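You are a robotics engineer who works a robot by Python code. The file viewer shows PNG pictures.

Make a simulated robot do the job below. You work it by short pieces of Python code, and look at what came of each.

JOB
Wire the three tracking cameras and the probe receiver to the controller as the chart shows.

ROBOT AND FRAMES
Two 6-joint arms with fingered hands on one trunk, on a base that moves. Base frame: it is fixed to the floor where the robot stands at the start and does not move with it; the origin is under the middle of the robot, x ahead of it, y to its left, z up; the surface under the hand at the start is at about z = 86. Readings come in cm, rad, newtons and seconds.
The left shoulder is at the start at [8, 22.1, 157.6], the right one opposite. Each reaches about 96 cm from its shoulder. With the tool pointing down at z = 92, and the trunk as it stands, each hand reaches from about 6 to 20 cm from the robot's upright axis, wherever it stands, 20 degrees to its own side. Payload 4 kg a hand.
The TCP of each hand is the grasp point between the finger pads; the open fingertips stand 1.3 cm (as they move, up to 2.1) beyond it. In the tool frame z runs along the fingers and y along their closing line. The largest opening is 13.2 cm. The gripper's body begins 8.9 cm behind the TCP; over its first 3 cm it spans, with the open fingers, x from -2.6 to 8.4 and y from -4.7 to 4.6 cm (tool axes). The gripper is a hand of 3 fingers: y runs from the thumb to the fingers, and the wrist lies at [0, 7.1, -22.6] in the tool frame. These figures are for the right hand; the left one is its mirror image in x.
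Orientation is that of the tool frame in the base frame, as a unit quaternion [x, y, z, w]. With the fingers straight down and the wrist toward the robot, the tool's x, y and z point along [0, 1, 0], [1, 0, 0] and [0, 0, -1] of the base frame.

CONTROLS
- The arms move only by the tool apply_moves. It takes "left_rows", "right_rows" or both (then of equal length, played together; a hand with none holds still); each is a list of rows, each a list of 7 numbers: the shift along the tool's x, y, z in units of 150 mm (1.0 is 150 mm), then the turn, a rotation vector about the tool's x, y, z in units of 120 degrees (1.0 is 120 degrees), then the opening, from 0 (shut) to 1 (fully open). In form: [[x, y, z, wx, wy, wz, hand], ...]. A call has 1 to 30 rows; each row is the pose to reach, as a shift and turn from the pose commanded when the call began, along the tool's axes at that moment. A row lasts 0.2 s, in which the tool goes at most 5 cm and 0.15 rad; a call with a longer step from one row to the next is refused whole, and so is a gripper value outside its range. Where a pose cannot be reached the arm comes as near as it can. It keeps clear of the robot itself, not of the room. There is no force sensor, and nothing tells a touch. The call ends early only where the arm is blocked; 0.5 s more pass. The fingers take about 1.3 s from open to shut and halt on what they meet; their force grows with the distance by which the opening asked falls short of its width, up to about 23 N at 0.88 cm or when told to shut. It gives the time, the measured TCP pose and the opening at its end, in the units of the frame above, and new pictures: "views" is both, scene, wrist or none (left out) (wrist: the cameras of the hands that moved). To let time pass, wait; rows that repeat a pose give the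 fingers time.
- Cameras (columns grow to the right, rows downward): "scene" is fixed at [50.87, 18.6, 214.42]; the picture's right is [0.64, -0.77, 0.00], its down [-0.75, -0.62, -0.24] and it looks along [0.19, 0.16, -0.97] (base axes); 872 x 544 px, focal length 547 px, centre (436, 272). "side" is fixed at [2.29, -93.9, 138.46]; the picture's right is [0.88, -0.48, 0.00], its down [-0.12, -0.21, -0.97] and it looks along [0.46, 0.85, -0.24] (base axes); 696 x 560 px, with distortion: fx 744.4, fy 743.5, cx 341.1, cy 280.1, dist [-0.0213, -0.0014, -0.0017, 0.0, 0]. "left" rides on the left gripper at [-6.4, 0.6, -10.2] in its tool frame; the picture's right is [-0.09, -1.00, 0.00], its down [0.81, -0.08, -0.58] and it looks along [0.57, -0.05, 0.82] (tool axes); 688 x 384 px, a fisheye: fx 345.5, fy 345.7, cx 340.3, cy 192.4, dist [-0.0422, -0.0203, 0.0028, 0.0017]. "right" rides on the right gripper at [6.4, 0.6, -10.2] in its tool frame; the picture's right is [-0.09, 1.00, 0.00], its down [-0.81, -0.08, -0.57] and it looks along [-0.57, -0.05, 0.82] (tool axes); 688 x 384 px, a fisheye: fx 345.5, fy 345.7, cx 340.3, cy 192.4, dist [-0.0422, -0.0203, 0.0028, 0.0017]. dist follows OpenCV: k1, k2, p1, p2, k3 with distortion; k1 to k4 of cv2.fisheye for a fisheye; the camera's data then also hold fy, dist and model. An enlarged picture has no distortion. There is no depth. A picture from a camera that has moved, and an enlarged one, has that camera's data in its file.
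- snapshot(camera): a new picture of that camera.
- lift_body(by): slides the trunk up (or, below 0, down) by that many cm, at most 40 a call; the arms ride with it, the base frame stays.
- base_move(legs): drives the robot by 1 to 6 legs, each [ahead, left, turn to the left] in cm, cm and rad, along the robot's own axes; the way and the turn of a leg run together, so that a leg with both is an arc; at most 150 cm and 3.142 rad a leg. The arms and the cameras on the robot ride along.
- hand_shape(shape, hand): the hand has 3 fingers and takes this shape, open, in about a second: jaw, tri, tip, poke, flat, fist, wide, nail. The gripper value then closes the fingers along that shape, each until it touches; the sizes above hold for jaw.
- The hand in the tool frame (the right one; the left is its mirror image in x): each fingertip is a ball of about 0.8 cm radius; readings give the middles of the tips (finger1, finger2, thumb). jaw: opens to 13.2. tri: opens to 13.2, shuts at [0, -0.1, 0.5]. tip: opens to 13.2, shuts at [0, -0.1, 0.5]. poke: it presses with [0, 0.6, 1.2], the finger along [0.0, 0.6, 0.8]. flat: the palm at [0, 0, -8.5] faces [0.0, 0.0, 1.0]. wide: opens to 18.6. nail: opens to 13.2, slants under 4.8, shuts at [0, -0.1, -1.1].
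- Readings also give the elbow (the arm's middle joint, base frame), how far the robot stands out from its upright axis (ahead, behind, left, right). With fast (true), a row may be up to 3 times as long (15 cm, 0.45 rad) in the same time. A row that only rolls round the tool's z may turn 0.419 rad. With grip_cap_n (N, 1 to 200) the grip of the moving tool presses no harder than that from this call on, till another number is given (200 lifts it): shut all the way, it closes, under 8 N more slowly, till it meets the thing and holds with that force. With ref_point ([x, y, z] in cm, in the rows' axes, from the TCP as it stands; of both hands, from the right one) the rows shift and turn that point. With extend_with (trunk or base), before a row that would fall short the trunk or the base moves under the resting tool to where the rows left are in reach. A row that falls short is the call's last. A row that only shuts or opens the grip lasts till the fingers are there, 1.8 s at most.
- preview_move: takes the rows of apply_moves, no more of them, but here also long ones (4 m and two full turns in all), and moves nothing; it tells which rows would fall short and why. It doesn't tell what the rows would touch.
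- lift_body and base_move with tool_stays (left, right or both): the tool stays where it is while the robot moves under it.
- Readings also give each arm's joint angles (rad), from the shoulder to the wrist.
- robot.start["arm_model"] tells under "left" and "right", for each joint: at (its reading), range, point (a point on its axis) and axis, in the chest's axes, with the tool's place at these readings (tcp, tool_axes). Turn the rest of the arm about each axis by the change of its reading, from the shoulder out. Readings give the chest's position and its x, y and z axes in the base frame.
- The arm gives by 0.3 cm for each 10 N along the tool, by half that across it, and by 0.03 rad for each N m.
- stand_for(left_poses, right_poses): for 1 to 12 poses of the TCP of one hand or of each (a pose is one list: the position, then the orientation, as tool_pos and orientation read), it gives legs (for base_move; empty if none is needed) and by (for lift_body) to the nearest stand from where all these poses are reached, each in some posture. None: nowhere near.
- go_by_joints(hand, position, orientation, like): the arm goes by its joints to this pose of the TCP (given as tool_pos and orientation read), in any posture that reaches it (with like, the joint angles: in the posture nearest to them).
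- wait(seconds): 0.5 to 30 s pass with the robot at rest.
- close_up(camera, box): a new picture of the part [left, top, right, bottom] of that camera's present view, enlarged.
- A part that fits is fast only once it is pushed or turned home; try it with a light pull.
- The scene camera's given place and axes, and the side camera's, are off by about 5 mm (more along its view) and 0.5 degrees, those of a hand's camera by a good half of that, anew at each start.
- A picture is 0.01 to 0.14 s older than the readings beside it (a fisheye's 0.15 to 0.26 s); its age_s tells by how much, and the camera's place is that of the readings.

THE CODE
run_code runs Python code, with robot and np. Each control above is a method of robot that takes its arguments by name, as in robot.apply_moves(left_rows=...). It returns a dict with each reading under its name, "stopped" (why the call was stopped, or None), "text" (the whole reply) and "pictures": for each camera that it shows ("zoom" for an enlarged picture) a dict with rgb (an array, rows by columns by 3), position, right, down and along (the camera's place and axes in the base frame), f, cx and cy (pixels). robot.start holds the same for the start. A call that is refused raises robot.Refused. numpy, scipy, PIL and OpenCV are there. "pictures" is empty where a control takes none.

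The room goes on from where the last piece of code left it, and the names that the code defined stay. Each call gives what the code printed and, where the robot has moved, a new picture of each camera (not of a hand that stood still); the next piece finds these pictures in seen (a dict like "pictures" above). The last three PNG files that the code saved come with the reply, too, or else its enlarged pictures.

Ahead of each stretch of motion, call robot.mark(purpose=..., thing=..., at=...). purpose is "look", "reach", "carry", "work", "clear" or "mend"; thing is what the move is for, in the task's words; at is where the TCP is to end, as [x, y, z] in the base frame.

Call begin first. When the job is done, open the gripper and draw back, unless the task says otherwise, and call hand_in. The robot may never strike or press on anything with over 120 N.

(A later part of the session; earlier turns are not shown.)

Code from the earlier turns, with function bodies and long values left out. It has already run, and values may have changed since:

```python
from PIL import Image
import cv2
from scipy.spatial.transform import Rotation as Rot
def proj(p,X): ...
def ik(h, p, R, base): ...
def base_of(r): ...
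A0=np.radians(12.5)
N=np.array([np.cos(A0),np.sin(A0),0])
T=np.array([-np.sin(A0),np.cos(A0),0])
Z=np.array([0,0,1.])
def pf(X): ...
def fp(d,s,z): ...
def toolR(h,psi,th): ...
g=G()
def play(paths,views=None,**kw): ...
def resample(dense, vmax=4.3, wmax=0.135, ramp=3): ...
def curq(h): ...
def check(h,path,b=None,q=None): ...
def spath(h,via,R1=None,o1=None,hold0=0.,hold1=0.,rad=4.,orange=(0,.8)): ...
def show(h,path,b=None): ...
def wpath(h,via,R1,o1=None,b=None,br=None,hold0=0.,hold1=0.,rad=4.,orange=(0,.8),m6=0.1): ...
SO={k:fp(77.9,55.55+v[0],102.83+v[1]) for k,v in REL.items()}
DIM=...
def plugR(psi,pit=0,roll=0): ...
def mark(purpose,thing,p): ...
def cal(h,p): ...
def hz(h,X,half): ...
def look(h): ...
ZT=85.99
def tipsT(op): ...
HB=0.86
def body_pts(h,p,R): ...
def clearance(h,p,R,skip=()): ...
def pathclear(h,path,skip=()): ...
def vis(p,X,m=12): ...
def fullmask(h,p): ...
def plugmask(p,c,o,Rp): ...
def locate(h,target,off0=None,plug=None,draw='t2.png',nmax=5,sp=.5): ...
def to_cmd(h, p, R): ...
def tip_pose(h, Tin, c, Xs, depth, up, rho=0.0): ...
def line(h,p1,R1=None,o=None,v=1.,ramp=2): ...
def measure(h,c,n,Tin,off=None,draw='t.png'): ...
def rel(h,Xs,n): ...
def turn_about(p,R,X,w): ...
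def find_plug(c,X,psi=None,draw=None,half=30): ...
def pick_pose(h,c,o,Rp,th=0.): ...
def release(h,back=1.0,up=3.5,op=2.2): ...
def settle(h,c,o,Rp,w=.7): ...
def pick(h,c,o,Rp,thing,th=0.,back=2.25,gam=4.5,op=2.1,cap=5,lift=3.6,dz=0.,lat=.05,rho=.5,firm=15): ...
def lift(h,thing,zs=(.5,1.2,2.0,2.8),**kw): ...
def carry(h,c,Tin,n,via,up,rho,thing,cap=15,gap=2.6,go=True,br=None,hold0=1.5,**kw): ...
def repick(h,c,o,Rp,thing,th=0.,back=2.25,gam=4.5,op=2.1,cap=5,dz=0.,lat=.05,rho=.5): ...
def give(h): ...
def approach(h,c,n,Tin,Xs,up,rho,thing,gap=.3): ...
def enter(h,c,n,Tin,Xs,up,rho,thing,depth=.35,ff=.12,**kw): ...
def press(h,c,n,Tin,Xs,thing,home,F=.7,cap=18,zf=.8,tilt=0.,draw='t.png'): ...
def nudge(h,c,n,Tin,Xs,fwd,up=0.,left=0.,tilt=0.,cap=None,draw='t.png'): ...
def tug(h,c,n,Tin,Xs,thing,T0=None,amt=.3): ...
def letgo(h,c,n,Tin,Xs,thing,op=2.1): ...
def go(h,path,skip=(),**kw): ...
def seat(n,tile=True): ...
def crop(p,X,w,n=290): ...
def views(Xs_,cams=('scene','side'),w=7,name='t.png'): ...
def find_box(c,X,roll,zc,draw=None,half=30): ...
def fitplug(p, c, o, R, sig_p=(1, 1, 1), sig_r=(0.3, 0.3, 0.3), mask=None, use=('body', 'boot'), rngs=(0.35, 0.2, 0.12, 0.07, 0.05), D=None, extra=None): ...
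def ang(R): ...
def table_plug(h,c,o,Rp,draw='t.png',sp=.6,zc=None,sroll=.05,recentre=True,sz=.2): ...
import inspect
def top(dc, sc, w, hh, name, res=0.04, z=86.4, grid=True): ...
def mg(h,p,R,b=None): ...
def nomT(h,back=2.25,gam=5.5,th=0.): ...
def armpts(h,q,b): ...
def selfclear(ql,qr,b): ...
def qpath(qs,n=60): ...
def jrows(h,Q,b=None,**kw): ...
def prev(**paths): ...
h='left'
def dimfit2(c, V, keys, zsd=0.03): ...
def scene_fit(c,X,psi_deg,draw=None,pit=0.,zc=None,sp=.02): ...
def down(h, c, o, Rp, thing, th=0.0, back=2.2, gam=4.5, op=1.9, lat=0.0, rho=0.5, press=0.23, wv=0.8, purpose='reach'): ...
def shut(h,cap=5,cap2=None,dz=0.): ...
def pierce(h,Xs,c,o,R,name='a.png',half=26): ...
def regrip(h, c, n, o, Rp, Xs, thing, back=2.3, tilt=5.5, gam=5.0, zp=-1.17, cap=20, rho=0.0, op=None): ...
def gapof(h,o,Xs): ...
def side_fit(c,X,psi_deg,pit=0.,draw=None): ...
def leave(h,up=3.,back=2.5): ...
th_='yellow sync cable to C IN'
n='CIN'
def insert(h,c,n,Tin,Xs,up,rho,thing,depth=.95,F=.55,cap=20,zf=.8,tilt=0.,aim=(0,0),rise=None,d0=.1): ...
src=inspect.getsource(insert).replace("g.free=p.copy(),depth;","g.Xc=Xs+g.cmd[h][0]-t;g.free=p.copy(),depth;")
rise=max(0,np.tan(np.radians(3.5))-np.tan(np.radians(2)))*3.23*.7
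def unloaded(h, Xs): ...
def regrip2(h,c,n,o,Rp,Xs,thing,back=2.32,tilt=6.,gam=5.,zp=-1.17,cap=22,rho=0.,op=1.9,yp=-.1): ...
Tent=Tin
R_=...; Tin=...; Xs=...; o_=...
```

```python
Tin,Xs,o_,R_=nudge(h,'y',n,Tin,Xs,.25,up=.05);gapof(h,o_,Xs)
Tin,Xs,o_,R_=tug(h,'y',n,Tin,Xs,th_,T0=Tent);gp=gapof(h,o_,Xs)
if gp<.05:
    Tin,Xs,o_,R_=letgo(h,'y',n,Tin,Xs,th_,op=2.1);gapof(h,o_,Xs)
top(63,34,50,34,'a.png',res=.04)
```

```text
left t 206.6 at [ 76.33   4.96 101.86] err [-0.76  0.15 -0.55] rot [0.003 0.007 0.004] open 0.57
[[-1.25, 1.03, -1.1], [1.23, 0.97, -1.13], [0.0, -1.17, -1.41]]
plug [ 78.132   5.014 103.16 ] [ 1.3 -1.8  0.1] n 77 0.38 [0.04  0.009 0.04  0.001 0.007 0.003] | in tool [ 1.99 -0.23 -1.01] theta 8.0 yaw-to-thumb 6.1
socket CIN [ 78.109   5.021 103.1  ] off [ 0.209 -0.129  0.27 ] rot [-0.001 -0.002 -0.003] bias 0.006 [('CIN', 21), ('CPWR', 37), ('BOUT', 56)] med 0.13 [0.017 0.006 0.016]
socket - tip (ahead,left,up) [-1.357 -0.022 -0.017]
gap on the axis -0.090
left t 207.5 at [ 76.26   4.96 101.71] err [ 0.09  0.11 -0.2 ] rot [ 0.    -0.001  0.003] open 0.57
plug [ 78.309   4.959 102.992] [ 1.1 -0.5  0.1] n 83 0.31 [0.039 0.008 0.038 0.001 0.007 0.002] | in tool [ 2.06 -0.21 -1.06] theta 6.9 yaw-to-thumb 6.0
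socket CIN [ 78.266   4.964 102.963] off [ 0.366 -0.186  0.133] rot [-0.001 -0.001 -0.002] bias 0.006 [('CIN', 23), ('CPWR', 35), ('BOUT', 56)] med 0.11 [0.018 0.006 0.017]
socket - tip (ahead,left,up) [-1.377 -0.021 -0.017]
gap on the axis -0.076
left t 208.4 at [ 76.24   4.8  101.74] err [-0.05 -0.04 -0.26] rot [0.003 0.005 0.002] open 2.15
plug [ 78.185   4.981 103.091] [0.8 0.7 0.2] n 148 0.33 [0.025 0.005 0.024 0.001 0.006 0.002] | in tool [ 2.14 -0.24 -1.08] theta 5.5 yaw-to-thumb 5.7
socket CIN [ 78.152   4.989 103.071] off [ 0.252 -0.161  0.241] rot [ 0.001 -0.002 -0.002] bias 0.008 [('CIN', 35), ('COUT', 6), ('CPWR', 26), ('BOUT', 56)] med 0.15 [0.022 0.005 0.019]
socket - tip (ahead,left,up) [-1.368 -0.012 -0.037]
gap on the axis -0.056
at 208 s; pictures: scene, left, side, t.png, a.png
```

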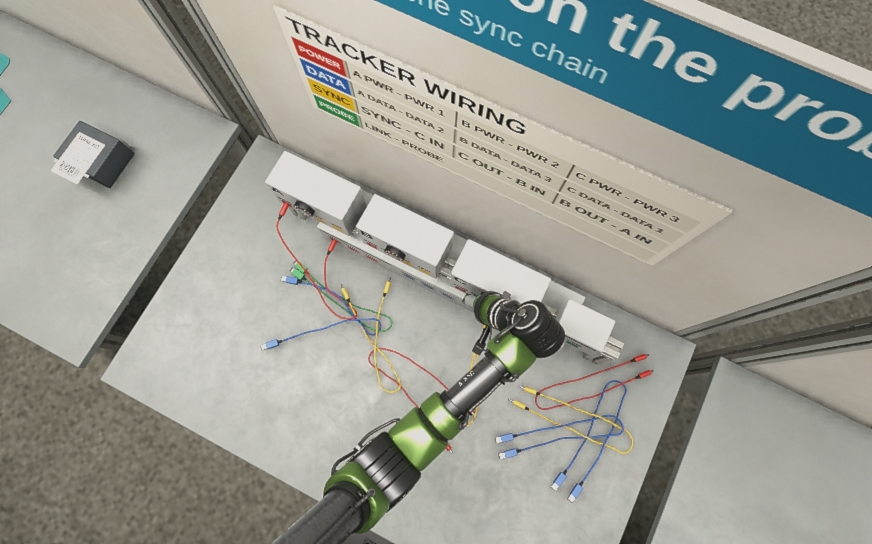

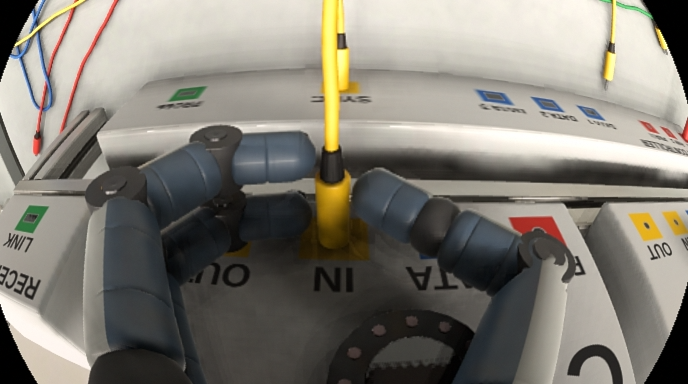

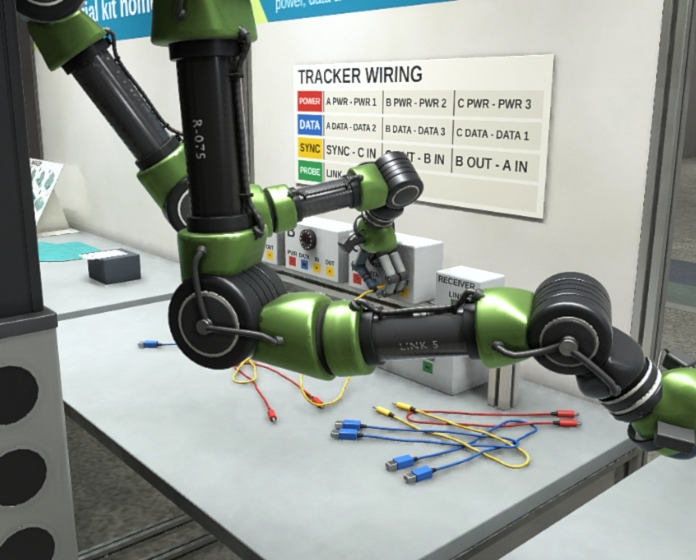

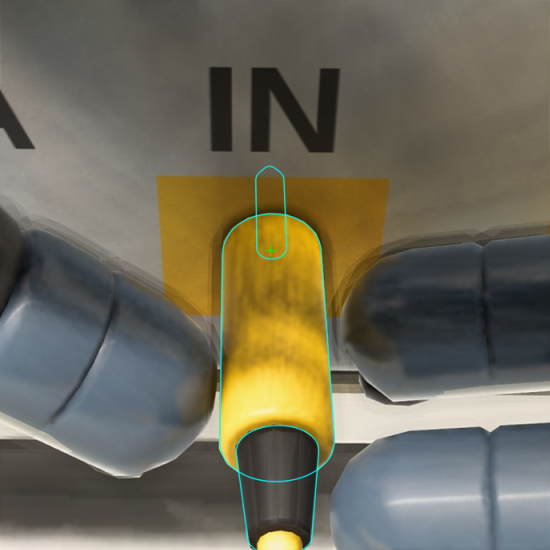

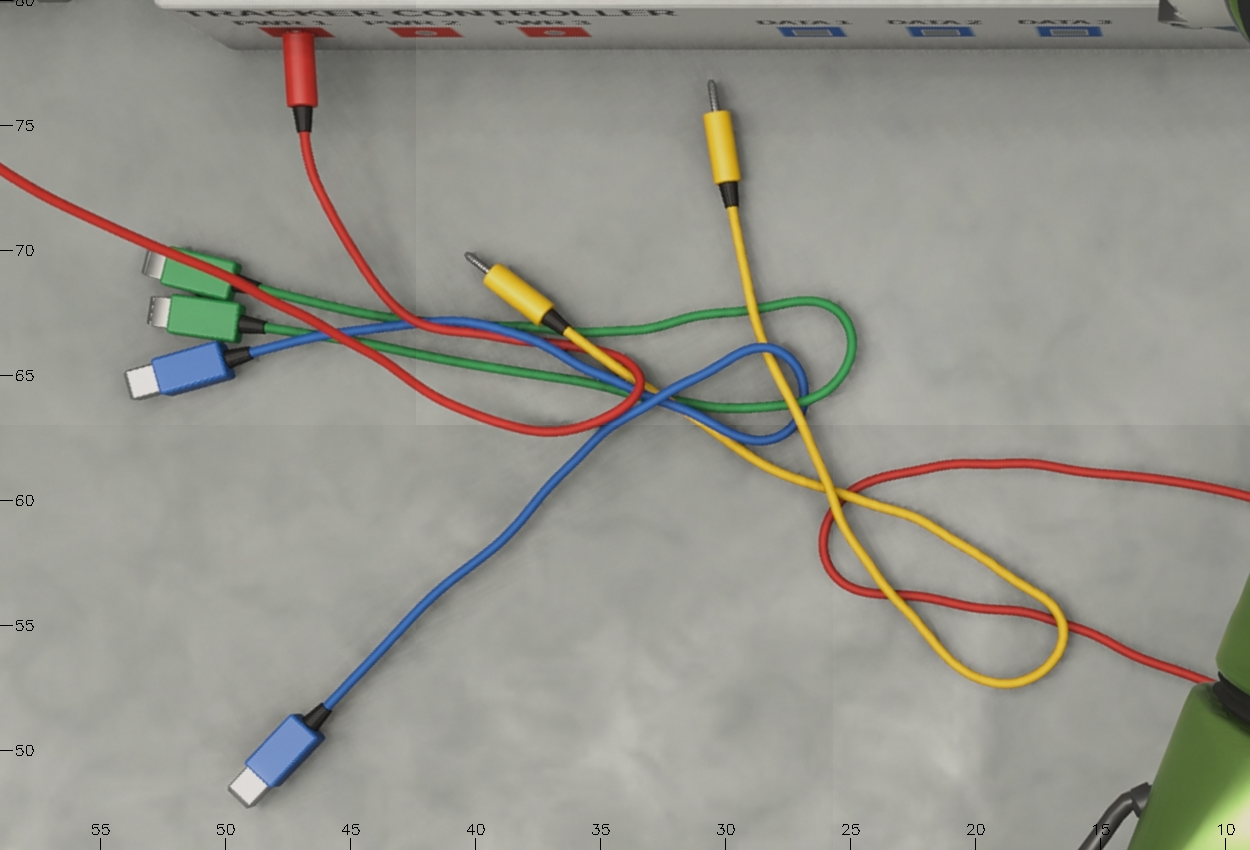

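```python
def cord_pose(h,X,psi_deg,th=0.,op=2.1):
    R=toolR(h,A0+np.radians(psi_deg),np.radians(th));p=X-R@np.array([0,-.05,-1.1]);p[2]=ZT+HB-(tipsT(op)@R.T)[:,2].min();return p,R
Xk=fp(53.25,20.15,86.2);pg,Rg=cord_pose(h,Xk,-122);ph=pg+Z*2.0
path=resample(wpath(h,leave(h)+[fp(64,12,103),ph+Z*4,ph],Rg,1.3/13.2,hold0=4,hold1=1.5,rad=4,orange=(.3,.9)))
show(h,path);print(mg(h,pg,Rg),[mg(h,*cord_pose(h,fp(*q,86.2),a)) for q,a in[((45,10),-125),((36,-5),-115),((31,-24),-105)]])
mark('reach','loop of the second yellow sync cable',ph);go(h,path,skip=('CIN',))
look(h);pz=hz(h,Xk,90);im=pz['rgb'].copy();cv2.drawMarker(im,tuple(int(a) for a in proj(pz,Xk)),(0,255,0),cv2.MARKER_CROSS,14,1);Image.fromarray(im).save('a.png')
```

```text
left 41 rows; min margin 0.07 jump 0.16 q end [ 0.27 -0.33  0.    1.81  0.58 -1.05  2.14] tilt max 53 zmin 87.8
[0.82, 0.32] [[0.5, 0.12], [0.64, 0.32], [0.34, 0.34]]
left 41 rows; min margin 0.07 jump 0.16 q end [ 0.27 -0.33  0.    1.81  0.58 -1.05  2.14] tilt max 53 zmin 87.8
{'dev': 0.14, 'lens': 0.05, 'plugs': 13.15, 'table': 2.06}
left t 213.0 at [ 62.63  13.05 101.31] err [-0.04  0.04 -0.17] rot [0.004 0.008 0.001] open 1.9
left t 217.7 at [53.29 20.23 87.64] err [ 0.09  0.06 -0.16] rot [ 0.004  0.002 -0.002] open 1.32
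at 218 s; pictures: scene, left, side, a.png
```

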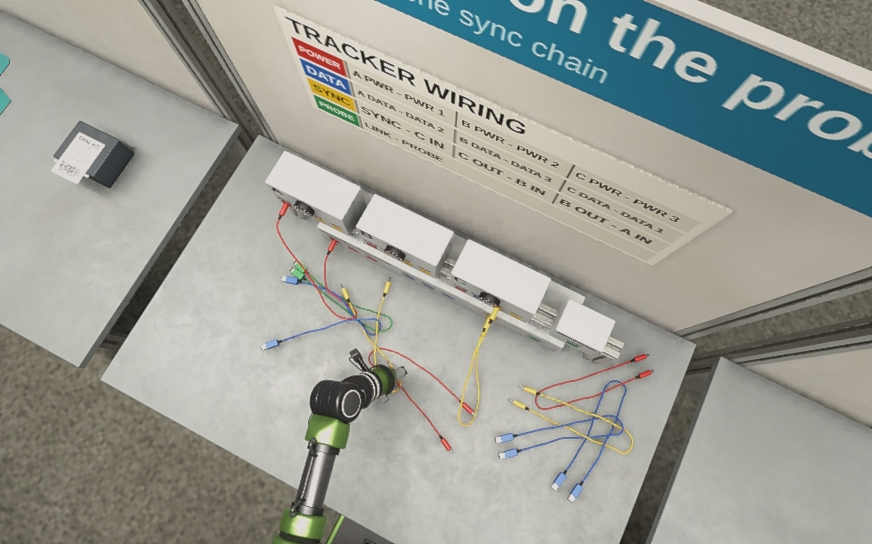

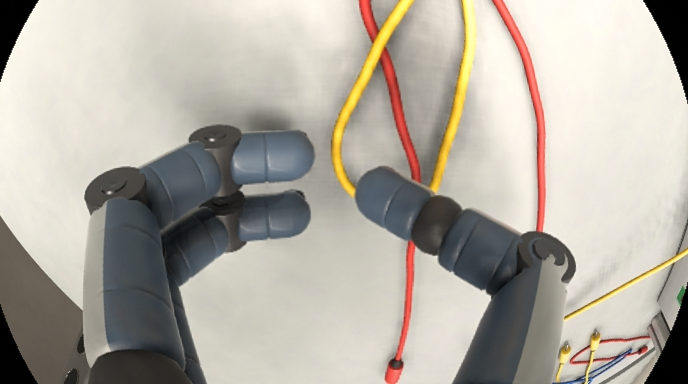

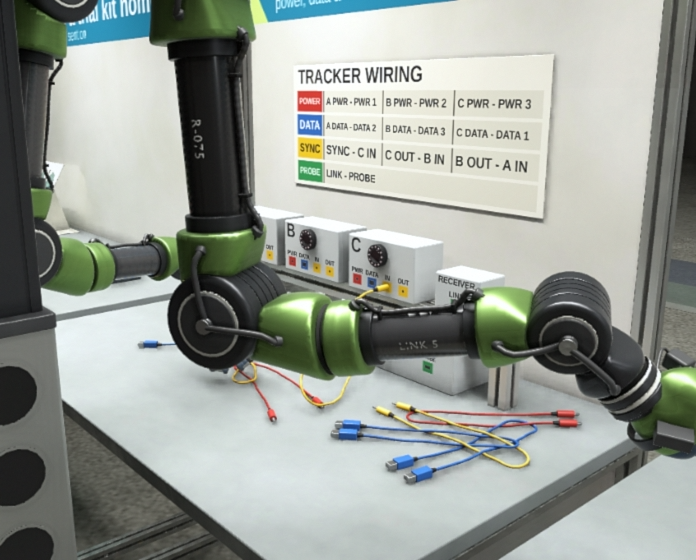

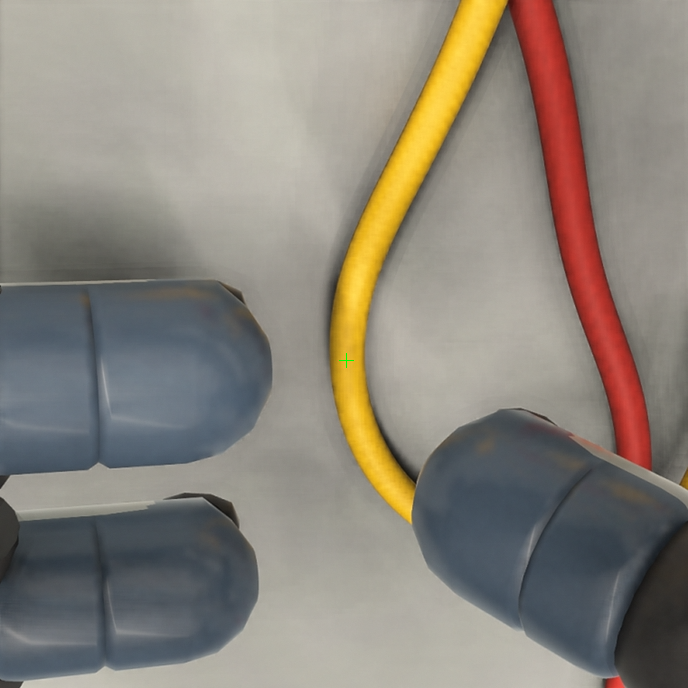

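```python
th_='second yellow sync cable: draw it out of the knot'
p1,R1=to_cmd(h,pg,Rg);p1[2]=85.6
path=resample(spath(h,[p1+Z*1.,p1],R1,rad=.5),vmax=.9,ramp=2);mark('reach','loop of the second yellow sync cable',p1)
play({h:path+[(p1,R1,0.)]},grip_cap_n=8);print(g.r[h+'_fingertips'])
lift(h,th_,zs=(.5,1.1,1.6))
look(h);t,R=g.last[h]['_tool'];pz=hz(h,t+R@np.array([0,0,-.5]),80);Image.fromarray(pz['rgb']).save('a.png')
```

```text
left t 220.1 at [53.3  20.08 85.75] err [0.1  0.02 0.15] rot [ 0.004 -0.004 -0.005] open 0.0
[[-1.24, 0.39, -1.01], [1.16, 0.4, -0.99], [0.04, -0.64, -1.17]]
left t 221.4 at [53.1  20.15 86.99] err [-0.09  0.09 -0.21] rot [-0.003  0.002 -0.007] open 0.0
[[-1.18, 0.29, -0.96], [1.18, 0.33, -0.95], [-0.05, -0.71, -1.2]]
at 221 s; pictures: scene, left, side, a.png
```

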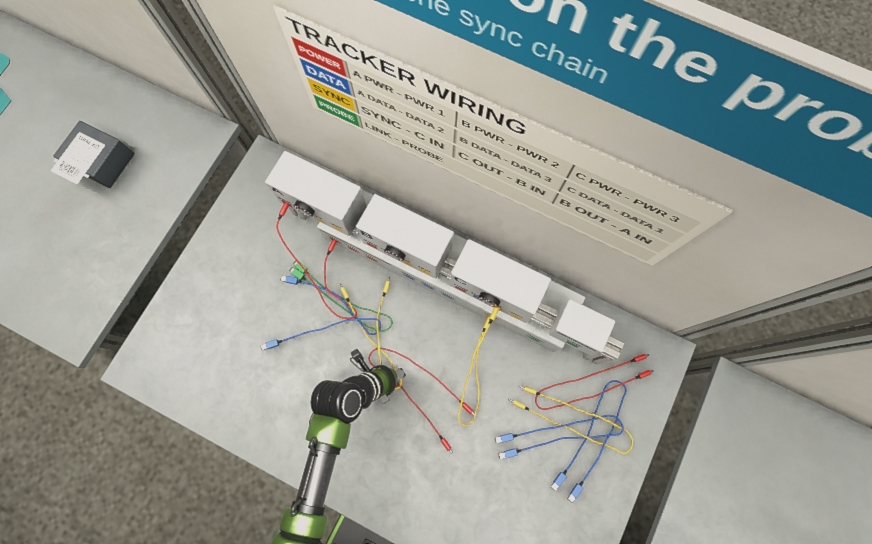

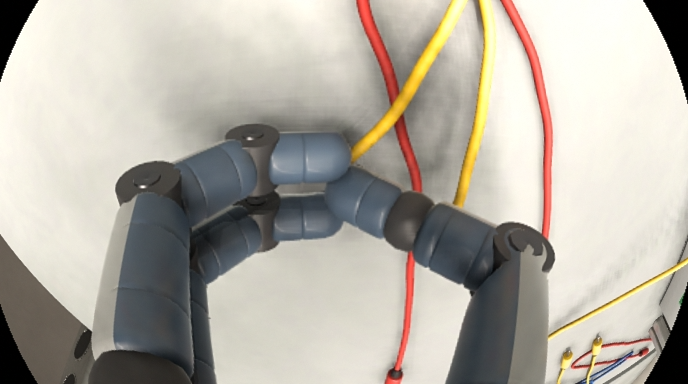

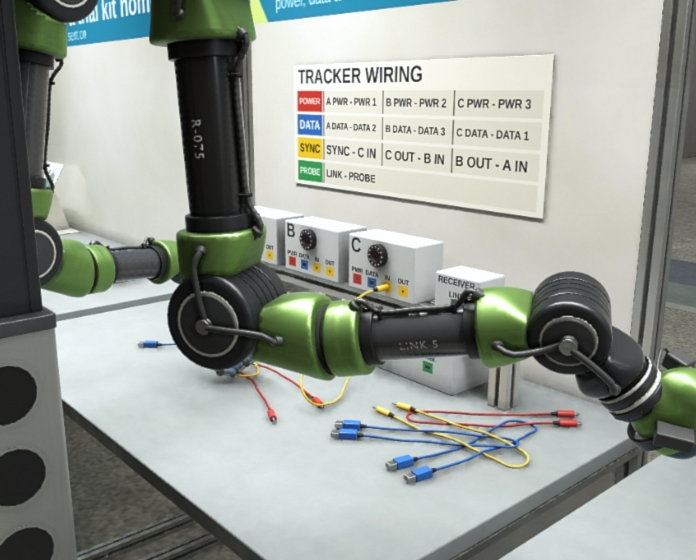

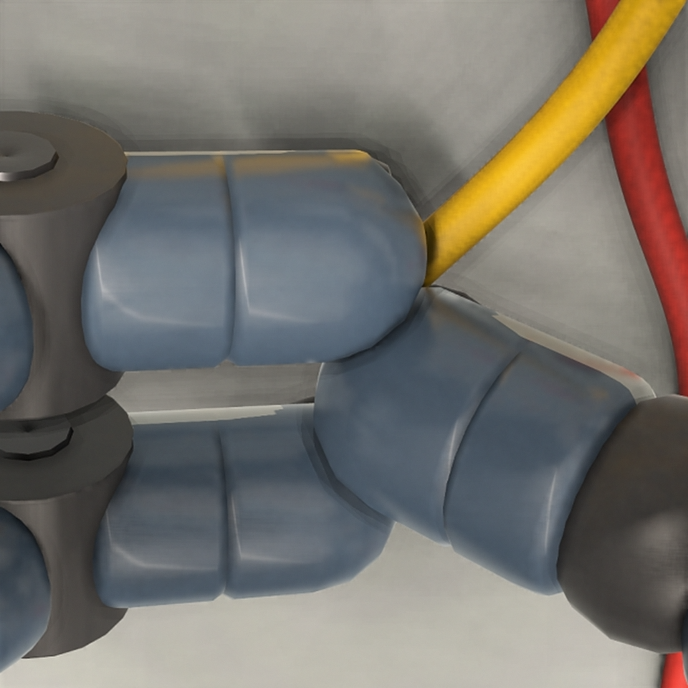

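```python
R1=toolR(h,A0+np.radians(-135),0)
path=resample(spath(h,[fp(47,14,87.1),fp(40,7,87.1)],R1,rad=5),vmax=1.6,ramp=2)
mark('carry',th_,path[-1][0]);go(h,path,grip_cap_n=10)
top(58,28,56,40,'a.png',res=.045)
```

```text
left 13 rows; min margin 0.45 jump 0.09 q end [-0.4  -0.63  0.    1.97  0.38 -0.71  2.55] tilt max 0 zmin 87.1
{'dev': 19.51, 'lens': 20.87, 'plugs': 19.78, 'table': 1.36}
left t 224.8 at [39.76  7.1  86.94] err [-0.24  0.1  -0.16] rot [-0.003  0.003 -0.002] open 0.0
at 225 s; pictures: scene, left, side, a.png
```

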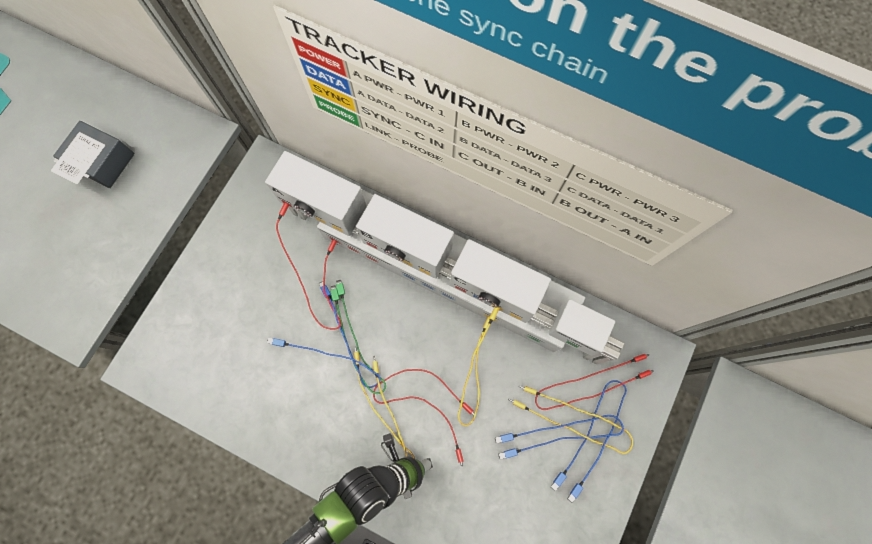

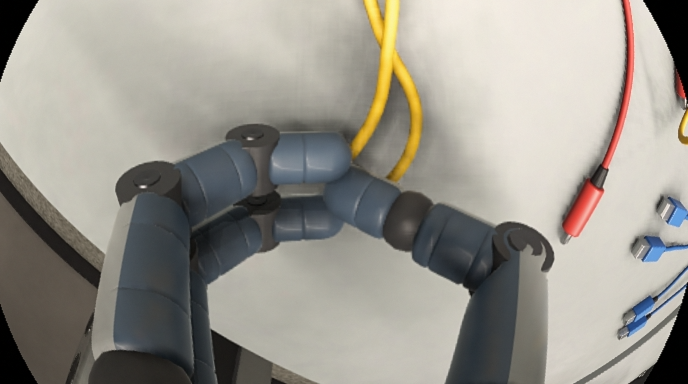

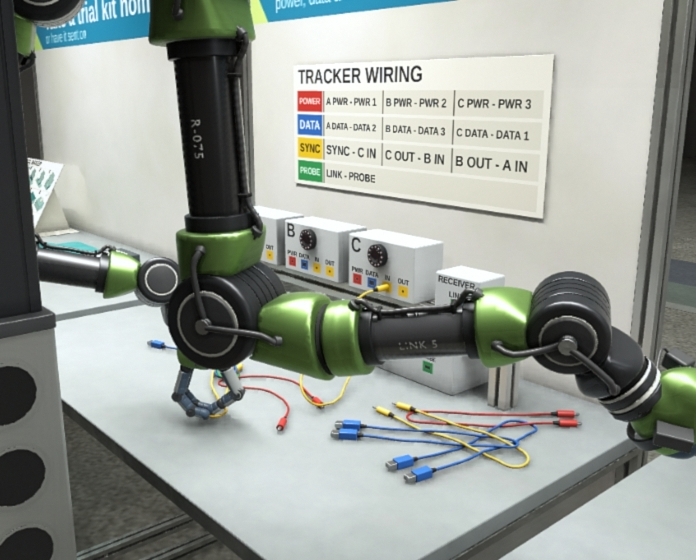

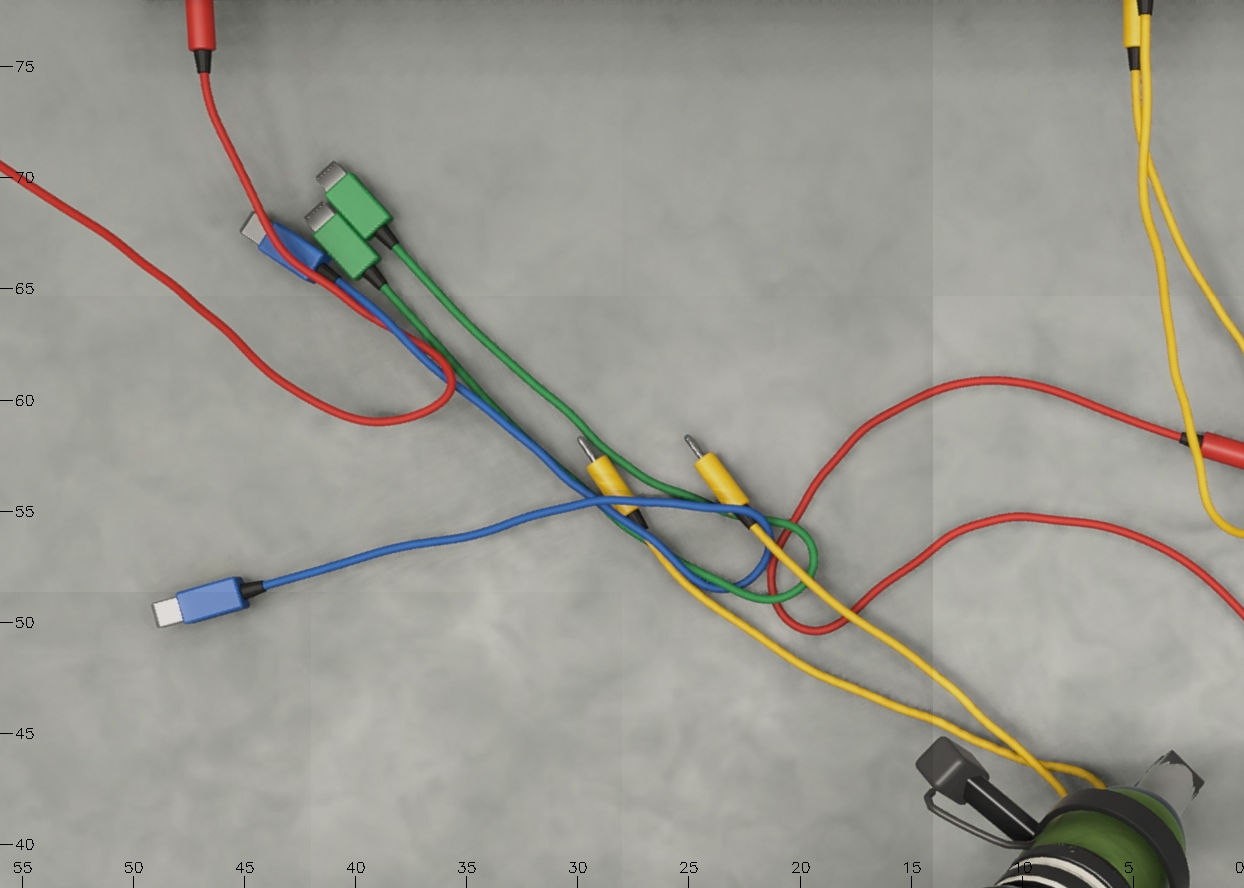

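```python
R1=toolR(h,A0+np.radians(-145),0)
path=resample(spath(h,[fp(33.5,-3,87.1)],R1,rad=5),vmax=1.6,ramp=2)
mark('carry',th_,path[-1][0]);go(h,path)
top(53,23,60,44,'a.png',res=.048)
```

```text
code16:45: RuntimeWarning: invalid value encountered in arccos
  print(h,len(path),'rows; min margin',m.min(),'jump',j,'q end',q.round(2),'tilt max',round(max(np.degrees(np.arccos(-x[1][2,2])) for x in path)),'zmin',round(min(x[0][2] for x in path),1))
left 9 rows; min margin -0.09 jump 6.17 q end [-1.13 -0.57  0.    1.94 -0.17 -0.69 -2.88] tilt max 0 zmin 87.1
{'dev': 32.06, 'lens': 32.11, 'plugs': 29.99, 'table': 1.36}
Traceback (most recent call last):
  File "code138", line 3, in <module>
    mark('carry',th_,path[-1][0]);go(h,path)
                                  ~~^^^^^^^^
  File "code70", line 5, in go
    if m[2:].min()<0.02 if len(m)>2 else False: raise RuntimeError('margin '+str(m))
                                                ^^^^^^^^^^^^^^^^^^^^^^^^^^^^^^^^^^^^
RuntimeError: margin [ 0.4   0.28  0.16  0.04 -0.08 -0.09  0.01  0.09  0.13]
at 225 s; pictures: none, as the robot has not moved
```

```python
b=base_of(g.r)
for P2 in[(37,1),(33.5,-3),(32,-12),(31,-24)]:
    print(P2,[(a,[ (x[0][[0,1,4,5,6]].round(2).tolist(),round(x[1],2)) for x in ik(h,fp(*P2,87.1),toolR(h,A0+np.radians(a),0),b)][0]) for a in(-155,-170,-185,-200)])
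```

```text
(37, 1) [(-155, ([-0.71, -0.59, 0.4, -0.75, 2.51], np.float64(0.49))), (-170, ([-0.61, -0.56, 0.6, -0.93, 2.1], np.float64(0.59))), (-185, ([-0.55, -0.53, 0.69, -1.14, 1.82], np.float64(0.63))), (-200, ([-0.52, -0.48, 0.71, -1.34, 1.6], np.float64(0.67)))]
(33.5, -3) [(-155, ([-1.05, -0.57, 0.08, -0.68, 3.01], np.float64(-0.01))), (-170, ([-0.94, -0.56, 0.42, -0.77, 2.48], np.float64(0.52))), (-185, ([-0.85, -0.53, 0.6, -0.96, 2.09], np.float64(0.62))), (-200, ([-0.8, -0.49, 0.69, -1.16, 1.82], np.float64(0.66)))]
(32, -12) [(-155, ([-1.3, -0.37, -0.15, -0.77, -2.91], np.float64(0.1))), (-170, ([-1.22, -0.37, 0.16, -0.77, 2.89], np.float64(0.11))), (-185, ([-1.15, -0.35, 0.42, -0.87, 2.45], np.float64(0.55))), (-200, ([-1.09, -0.32, 0.59, -1.03, 2.12], np.float64(0.78)))]
(31, -24) [(-155, ([-1.42, -0.07, -0.25, -0.83, -2.75], np.float64(0.25))), (-170, ([-1.36, -0.07, 0.03, -0.79, 3.1], np.float64(-0.1))), (-185, ([-1.31, -0.06, 0.3, -0.84, 2.67], np.float64(0.33))), (-200, ([-1.27, -0.04, 0.5, -0.96, 2.31], np.float64(0.6)))]
at 225 s; pictures: none, as the robot has not moved
```

```python
R1=toolR(h,A0+np.radians(-163),0)
path=resample(spath(h,[fp(34,-3,87.1)],R1,rad=5),vmax=1.6,ramp=2)
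mark('carry',th_,path[-1][0]);go(h,path)
top(53,23,60,44,'a.png',res=.048)
```

```text
left 9 rows; min margin 0.32 jump 0.08 q end [-0.97 -0.56  0.    1.93  0.3  -0.72  2.68] tilt max 0 zmin 87.1
{'dev': 31.92, 'lens': 31.98, 'plugs': 29.85, 'table': 1.36}
left t 227.4 at [33.84 -2.85 87.11] err [-0.16  0.15  0.01] rot [-0.     0.008  0.001] open 0.0
at 227 s; pictures: scene, left, side, a.png
```

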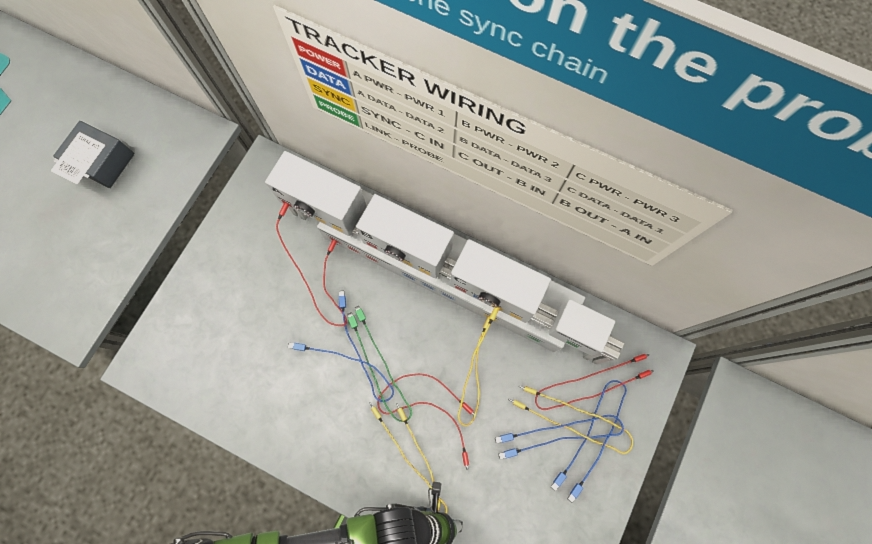

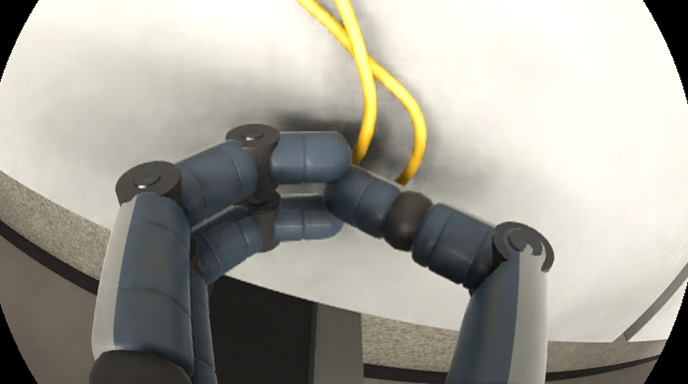

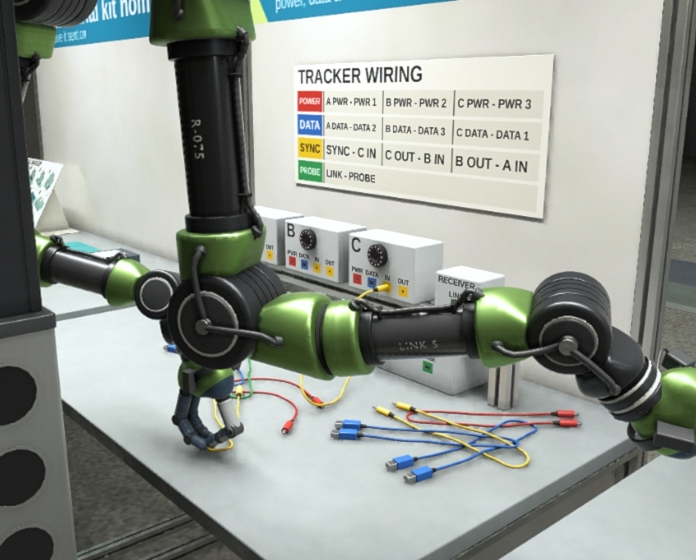

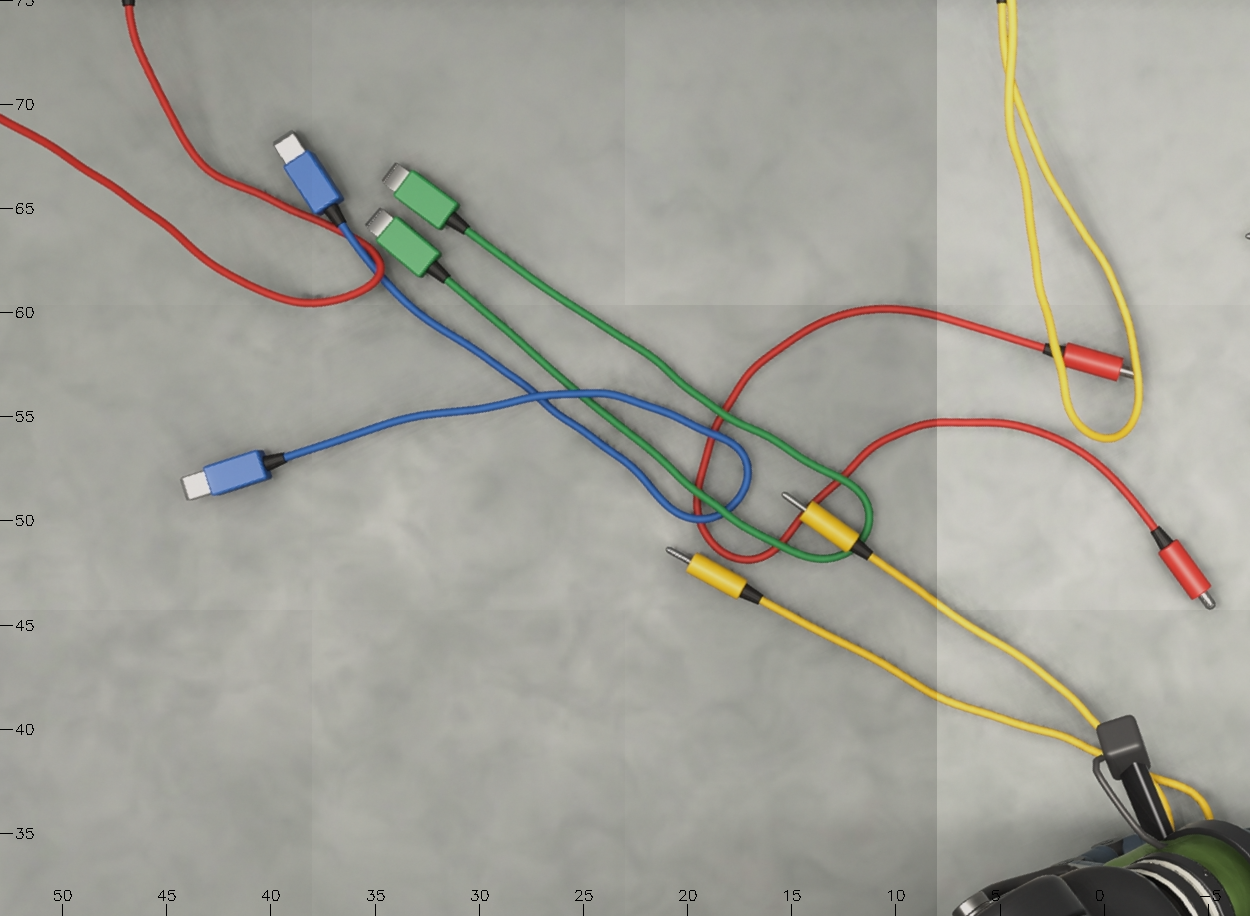

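```python
R1=toolR(h,A0+np.radians(-186),0)
path=resample(spath(h,[fp(32,-12,87.1),fp(30.5,-25,87.1)],R1,rad=5,hold1=6),vmax=2.2,ramp=2)
mark('carry',th_,path[-1][0]);print(selfclear(check(h,path)[2],curq('right'),base_of(g.r)));go(h,path)
top(50,12,66,48,'a.png',res=.052)
```

```text
3.725212646208572
left 12 rows; min margin 0.28 jump 0.06 q end [-1.33 -0.04  0.    1.53  0.3  -0.84  2.67] tilt max 0 zmin 87.1
{'dev': 35.86, 'lens': 36.41, 'plugs': 33.73, 'table': 1.36}
left t 230.3 at [ 30.46 -24.86  86.91] err [-0.04  0.14 -0.19] rot [-0.001  0.004 -0.003] open 0.0
at 230 s; pictures: scene, left, side, a.png
```

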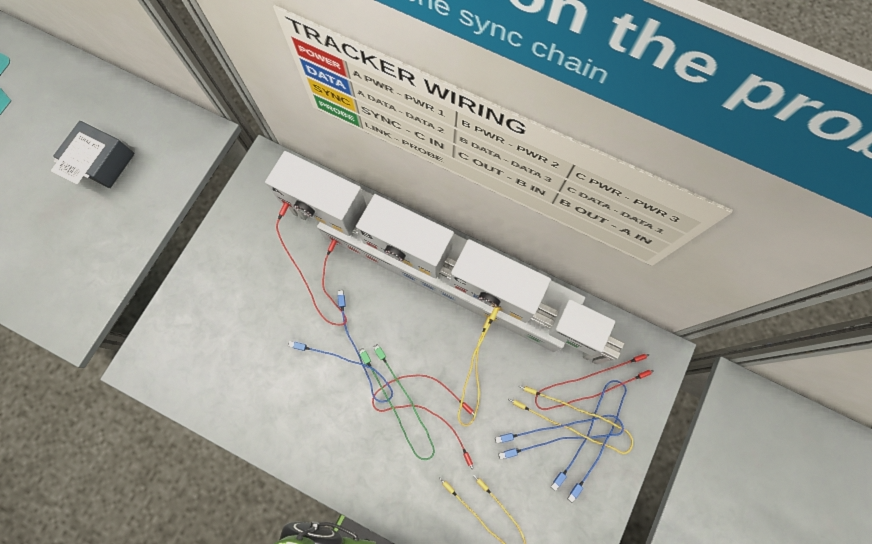

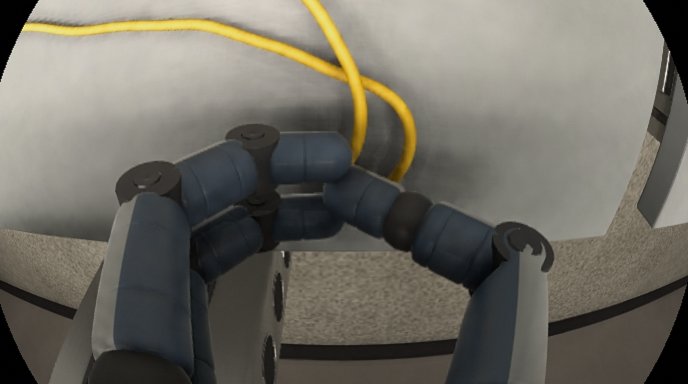

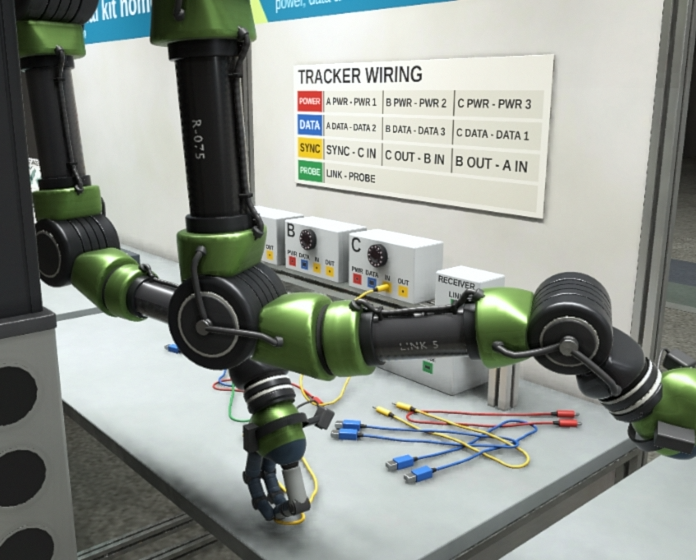

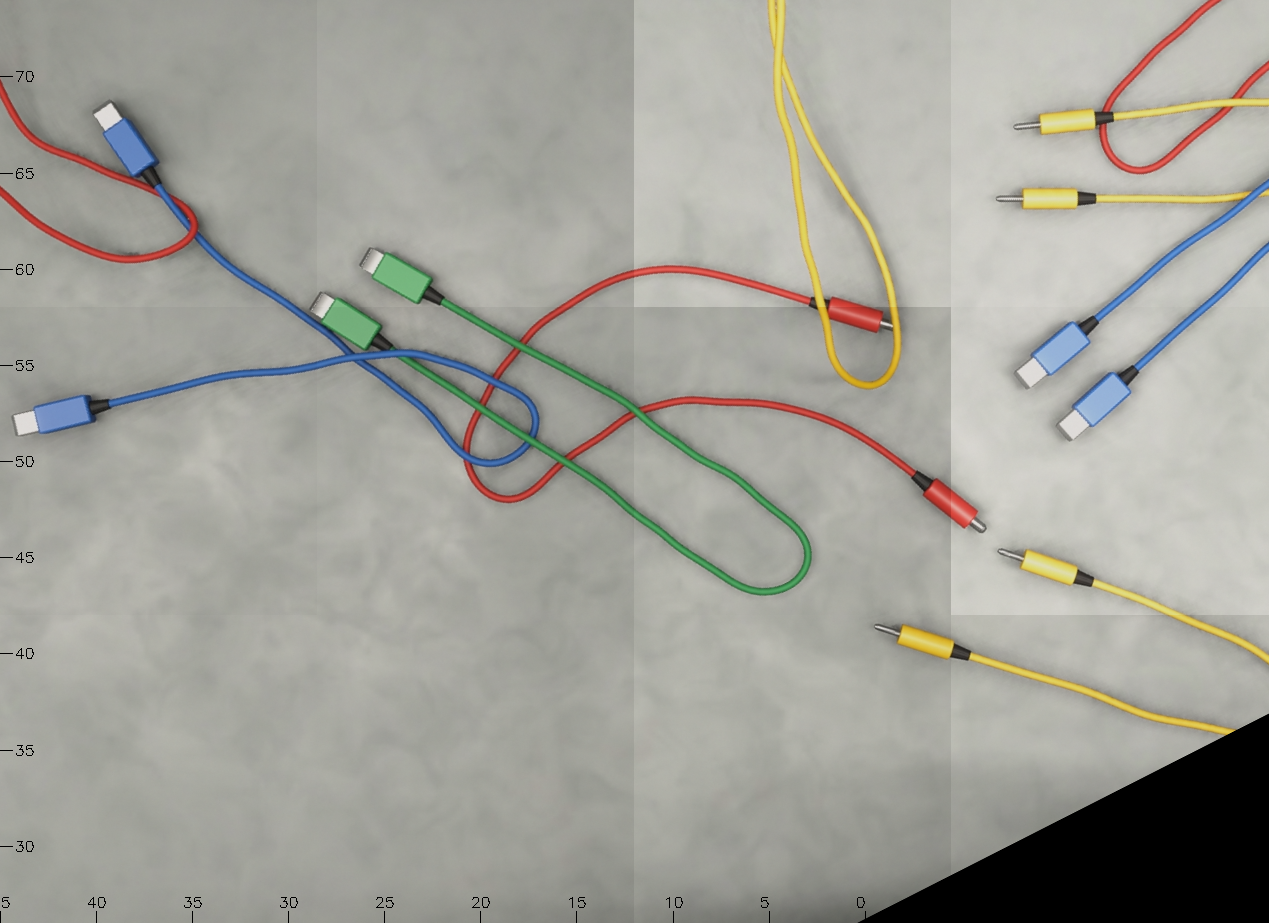

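```python
p0,R0=g.cmd[h];mark('clear','second yellow sync cable',p0+Z*4)
play({h:[(p0-Z*.7,R0,0.),(p0-Z*1.1,R0,0.),(p0-Z*1.1,R0,2.6/13.2)]})
Xk=fp(46.1,9.6,86.2);pg,Rg=cord_pose(h,Xk,-127);ph=pg+Z*2.0;p0,R0=g.cmd[h]
path=resample(spath(h,[p0+Z*4.5,fp(42,0,92),ph+Z*2,ph],Rg,1.3/13.2,hold0=8,hold1=1.,rad=4,orange=(.3,.9)))
mark('reach','green probe cable, by its cord',ph);go(h,path)
look(h);pz=hz(h,Xk,90);im=pz['rgb'].copy();cv2.drawMarker(im,tuple(int(a) for a in proj(pz,Xk)),(255,0,0),cv2.MARKER_CROSS,14,1);Image.fromarray(im).save('a.png')
```

```text
left t 232.0 at [ 30.43 -24.95  85.89] err [-0.07  0.05 -0.11] rot [-0.003  0.005 -0.003] open 2.6
Traceback (most recent call last):
  File "code142", line 5, in <module>
    mark('reach','green probe cable, by its cord',ph);go(h,path)
                                                      ~~^^^^^^^^
  File "code70", line 4, in go
    show(h,path);cl=pathclear(h,path,skip);print(cl);m,j,q=check(h,path)
    ~~~~^^^^^^^^
  File "code16", line 45, in show
    print(h,len(path),'rows; min margin',m.min(),'jump',j,'q end',q.round(2),'tilt max',round(max(np.degrees(np.arccos(-x[1][2,2])) for x in path)),'zmin',round(min(x[0][2] for x in path),1))
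                                                                                        ~~~~~^^^^^^^^^^^^^^^^^^^^^^^^^^^^^^^^^^^^^^^^^^^^^^^^^^^^^^
ValueError: cannot convert float NaN to integer
at 232 s; pictures: scene, left, side
```

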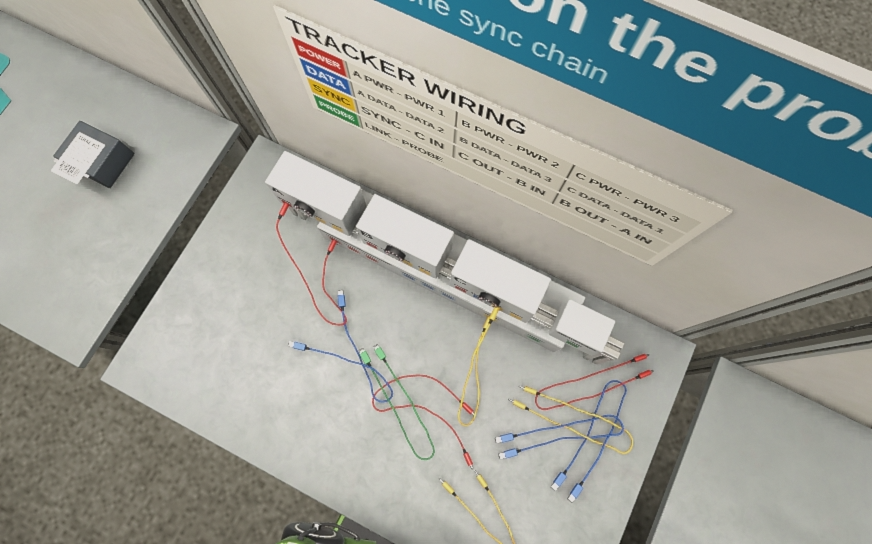

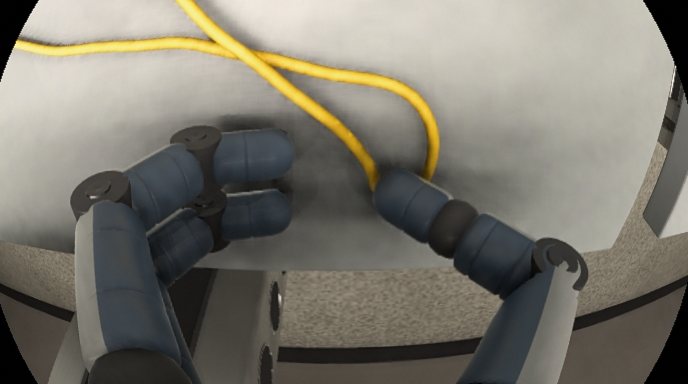

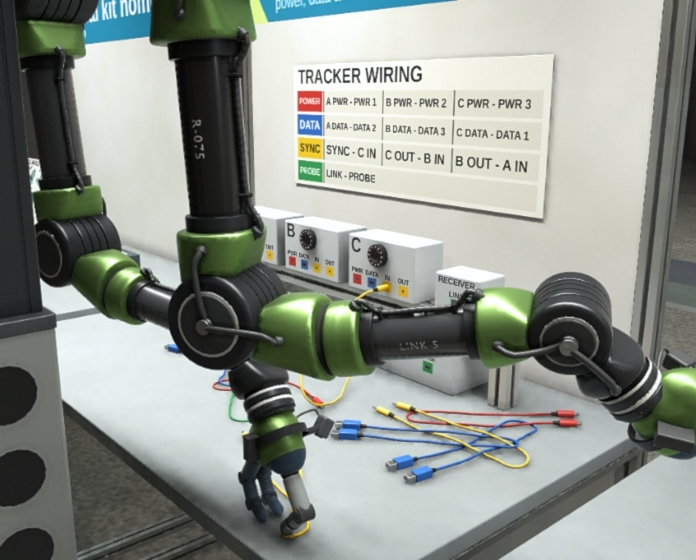

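```python
exec(inspect.getsource(show).replace("np.arccos(-x[1][2,2])","np.arccos(min(1,-x[1][2,2]))")) 
p0,R0=g.cmd[h];sd=-R0[:,1]*.5
path=resample(spath(h,[p0+sd+Z*.6,p0+sd+Z*4.5,fp(42,0,92),ph+Z*2,ph],Rg,1.3/13.2,hold0=16,hold1=1.,rad=3,orange=(.3,.9)))
mark('reach','green probe cable, by its cord',ph);go(h,path)
look(h);pz=hz(h,Xk,90);im=pz['rgb'].copy();cv2.drawMarker(im,tuple(int(a) for a in proj(pz,Xk)),(255,0,0),cv2.MARKER_CROSS,14,1);Image.fromarray(im).save('a.png')
```

```text
left 14 rows; min margin 0.3 jump 0.14 q end [-0.19 -0.52  0.    1.94  0.4  -0.81  2.5 ] tilt max 0 zmin 87.3
{'dev': 26.33, 'lens': 26.39, 'plugs': 23.6, 'table': 1.52}
left t 235.5 at [45.94  9.79 87.75] err [-0.12  0.16 -0.05] rot [-0.003  0.001 -0.002] open 1.21
at 236 s; pictures: scene, left, side, a.png
```

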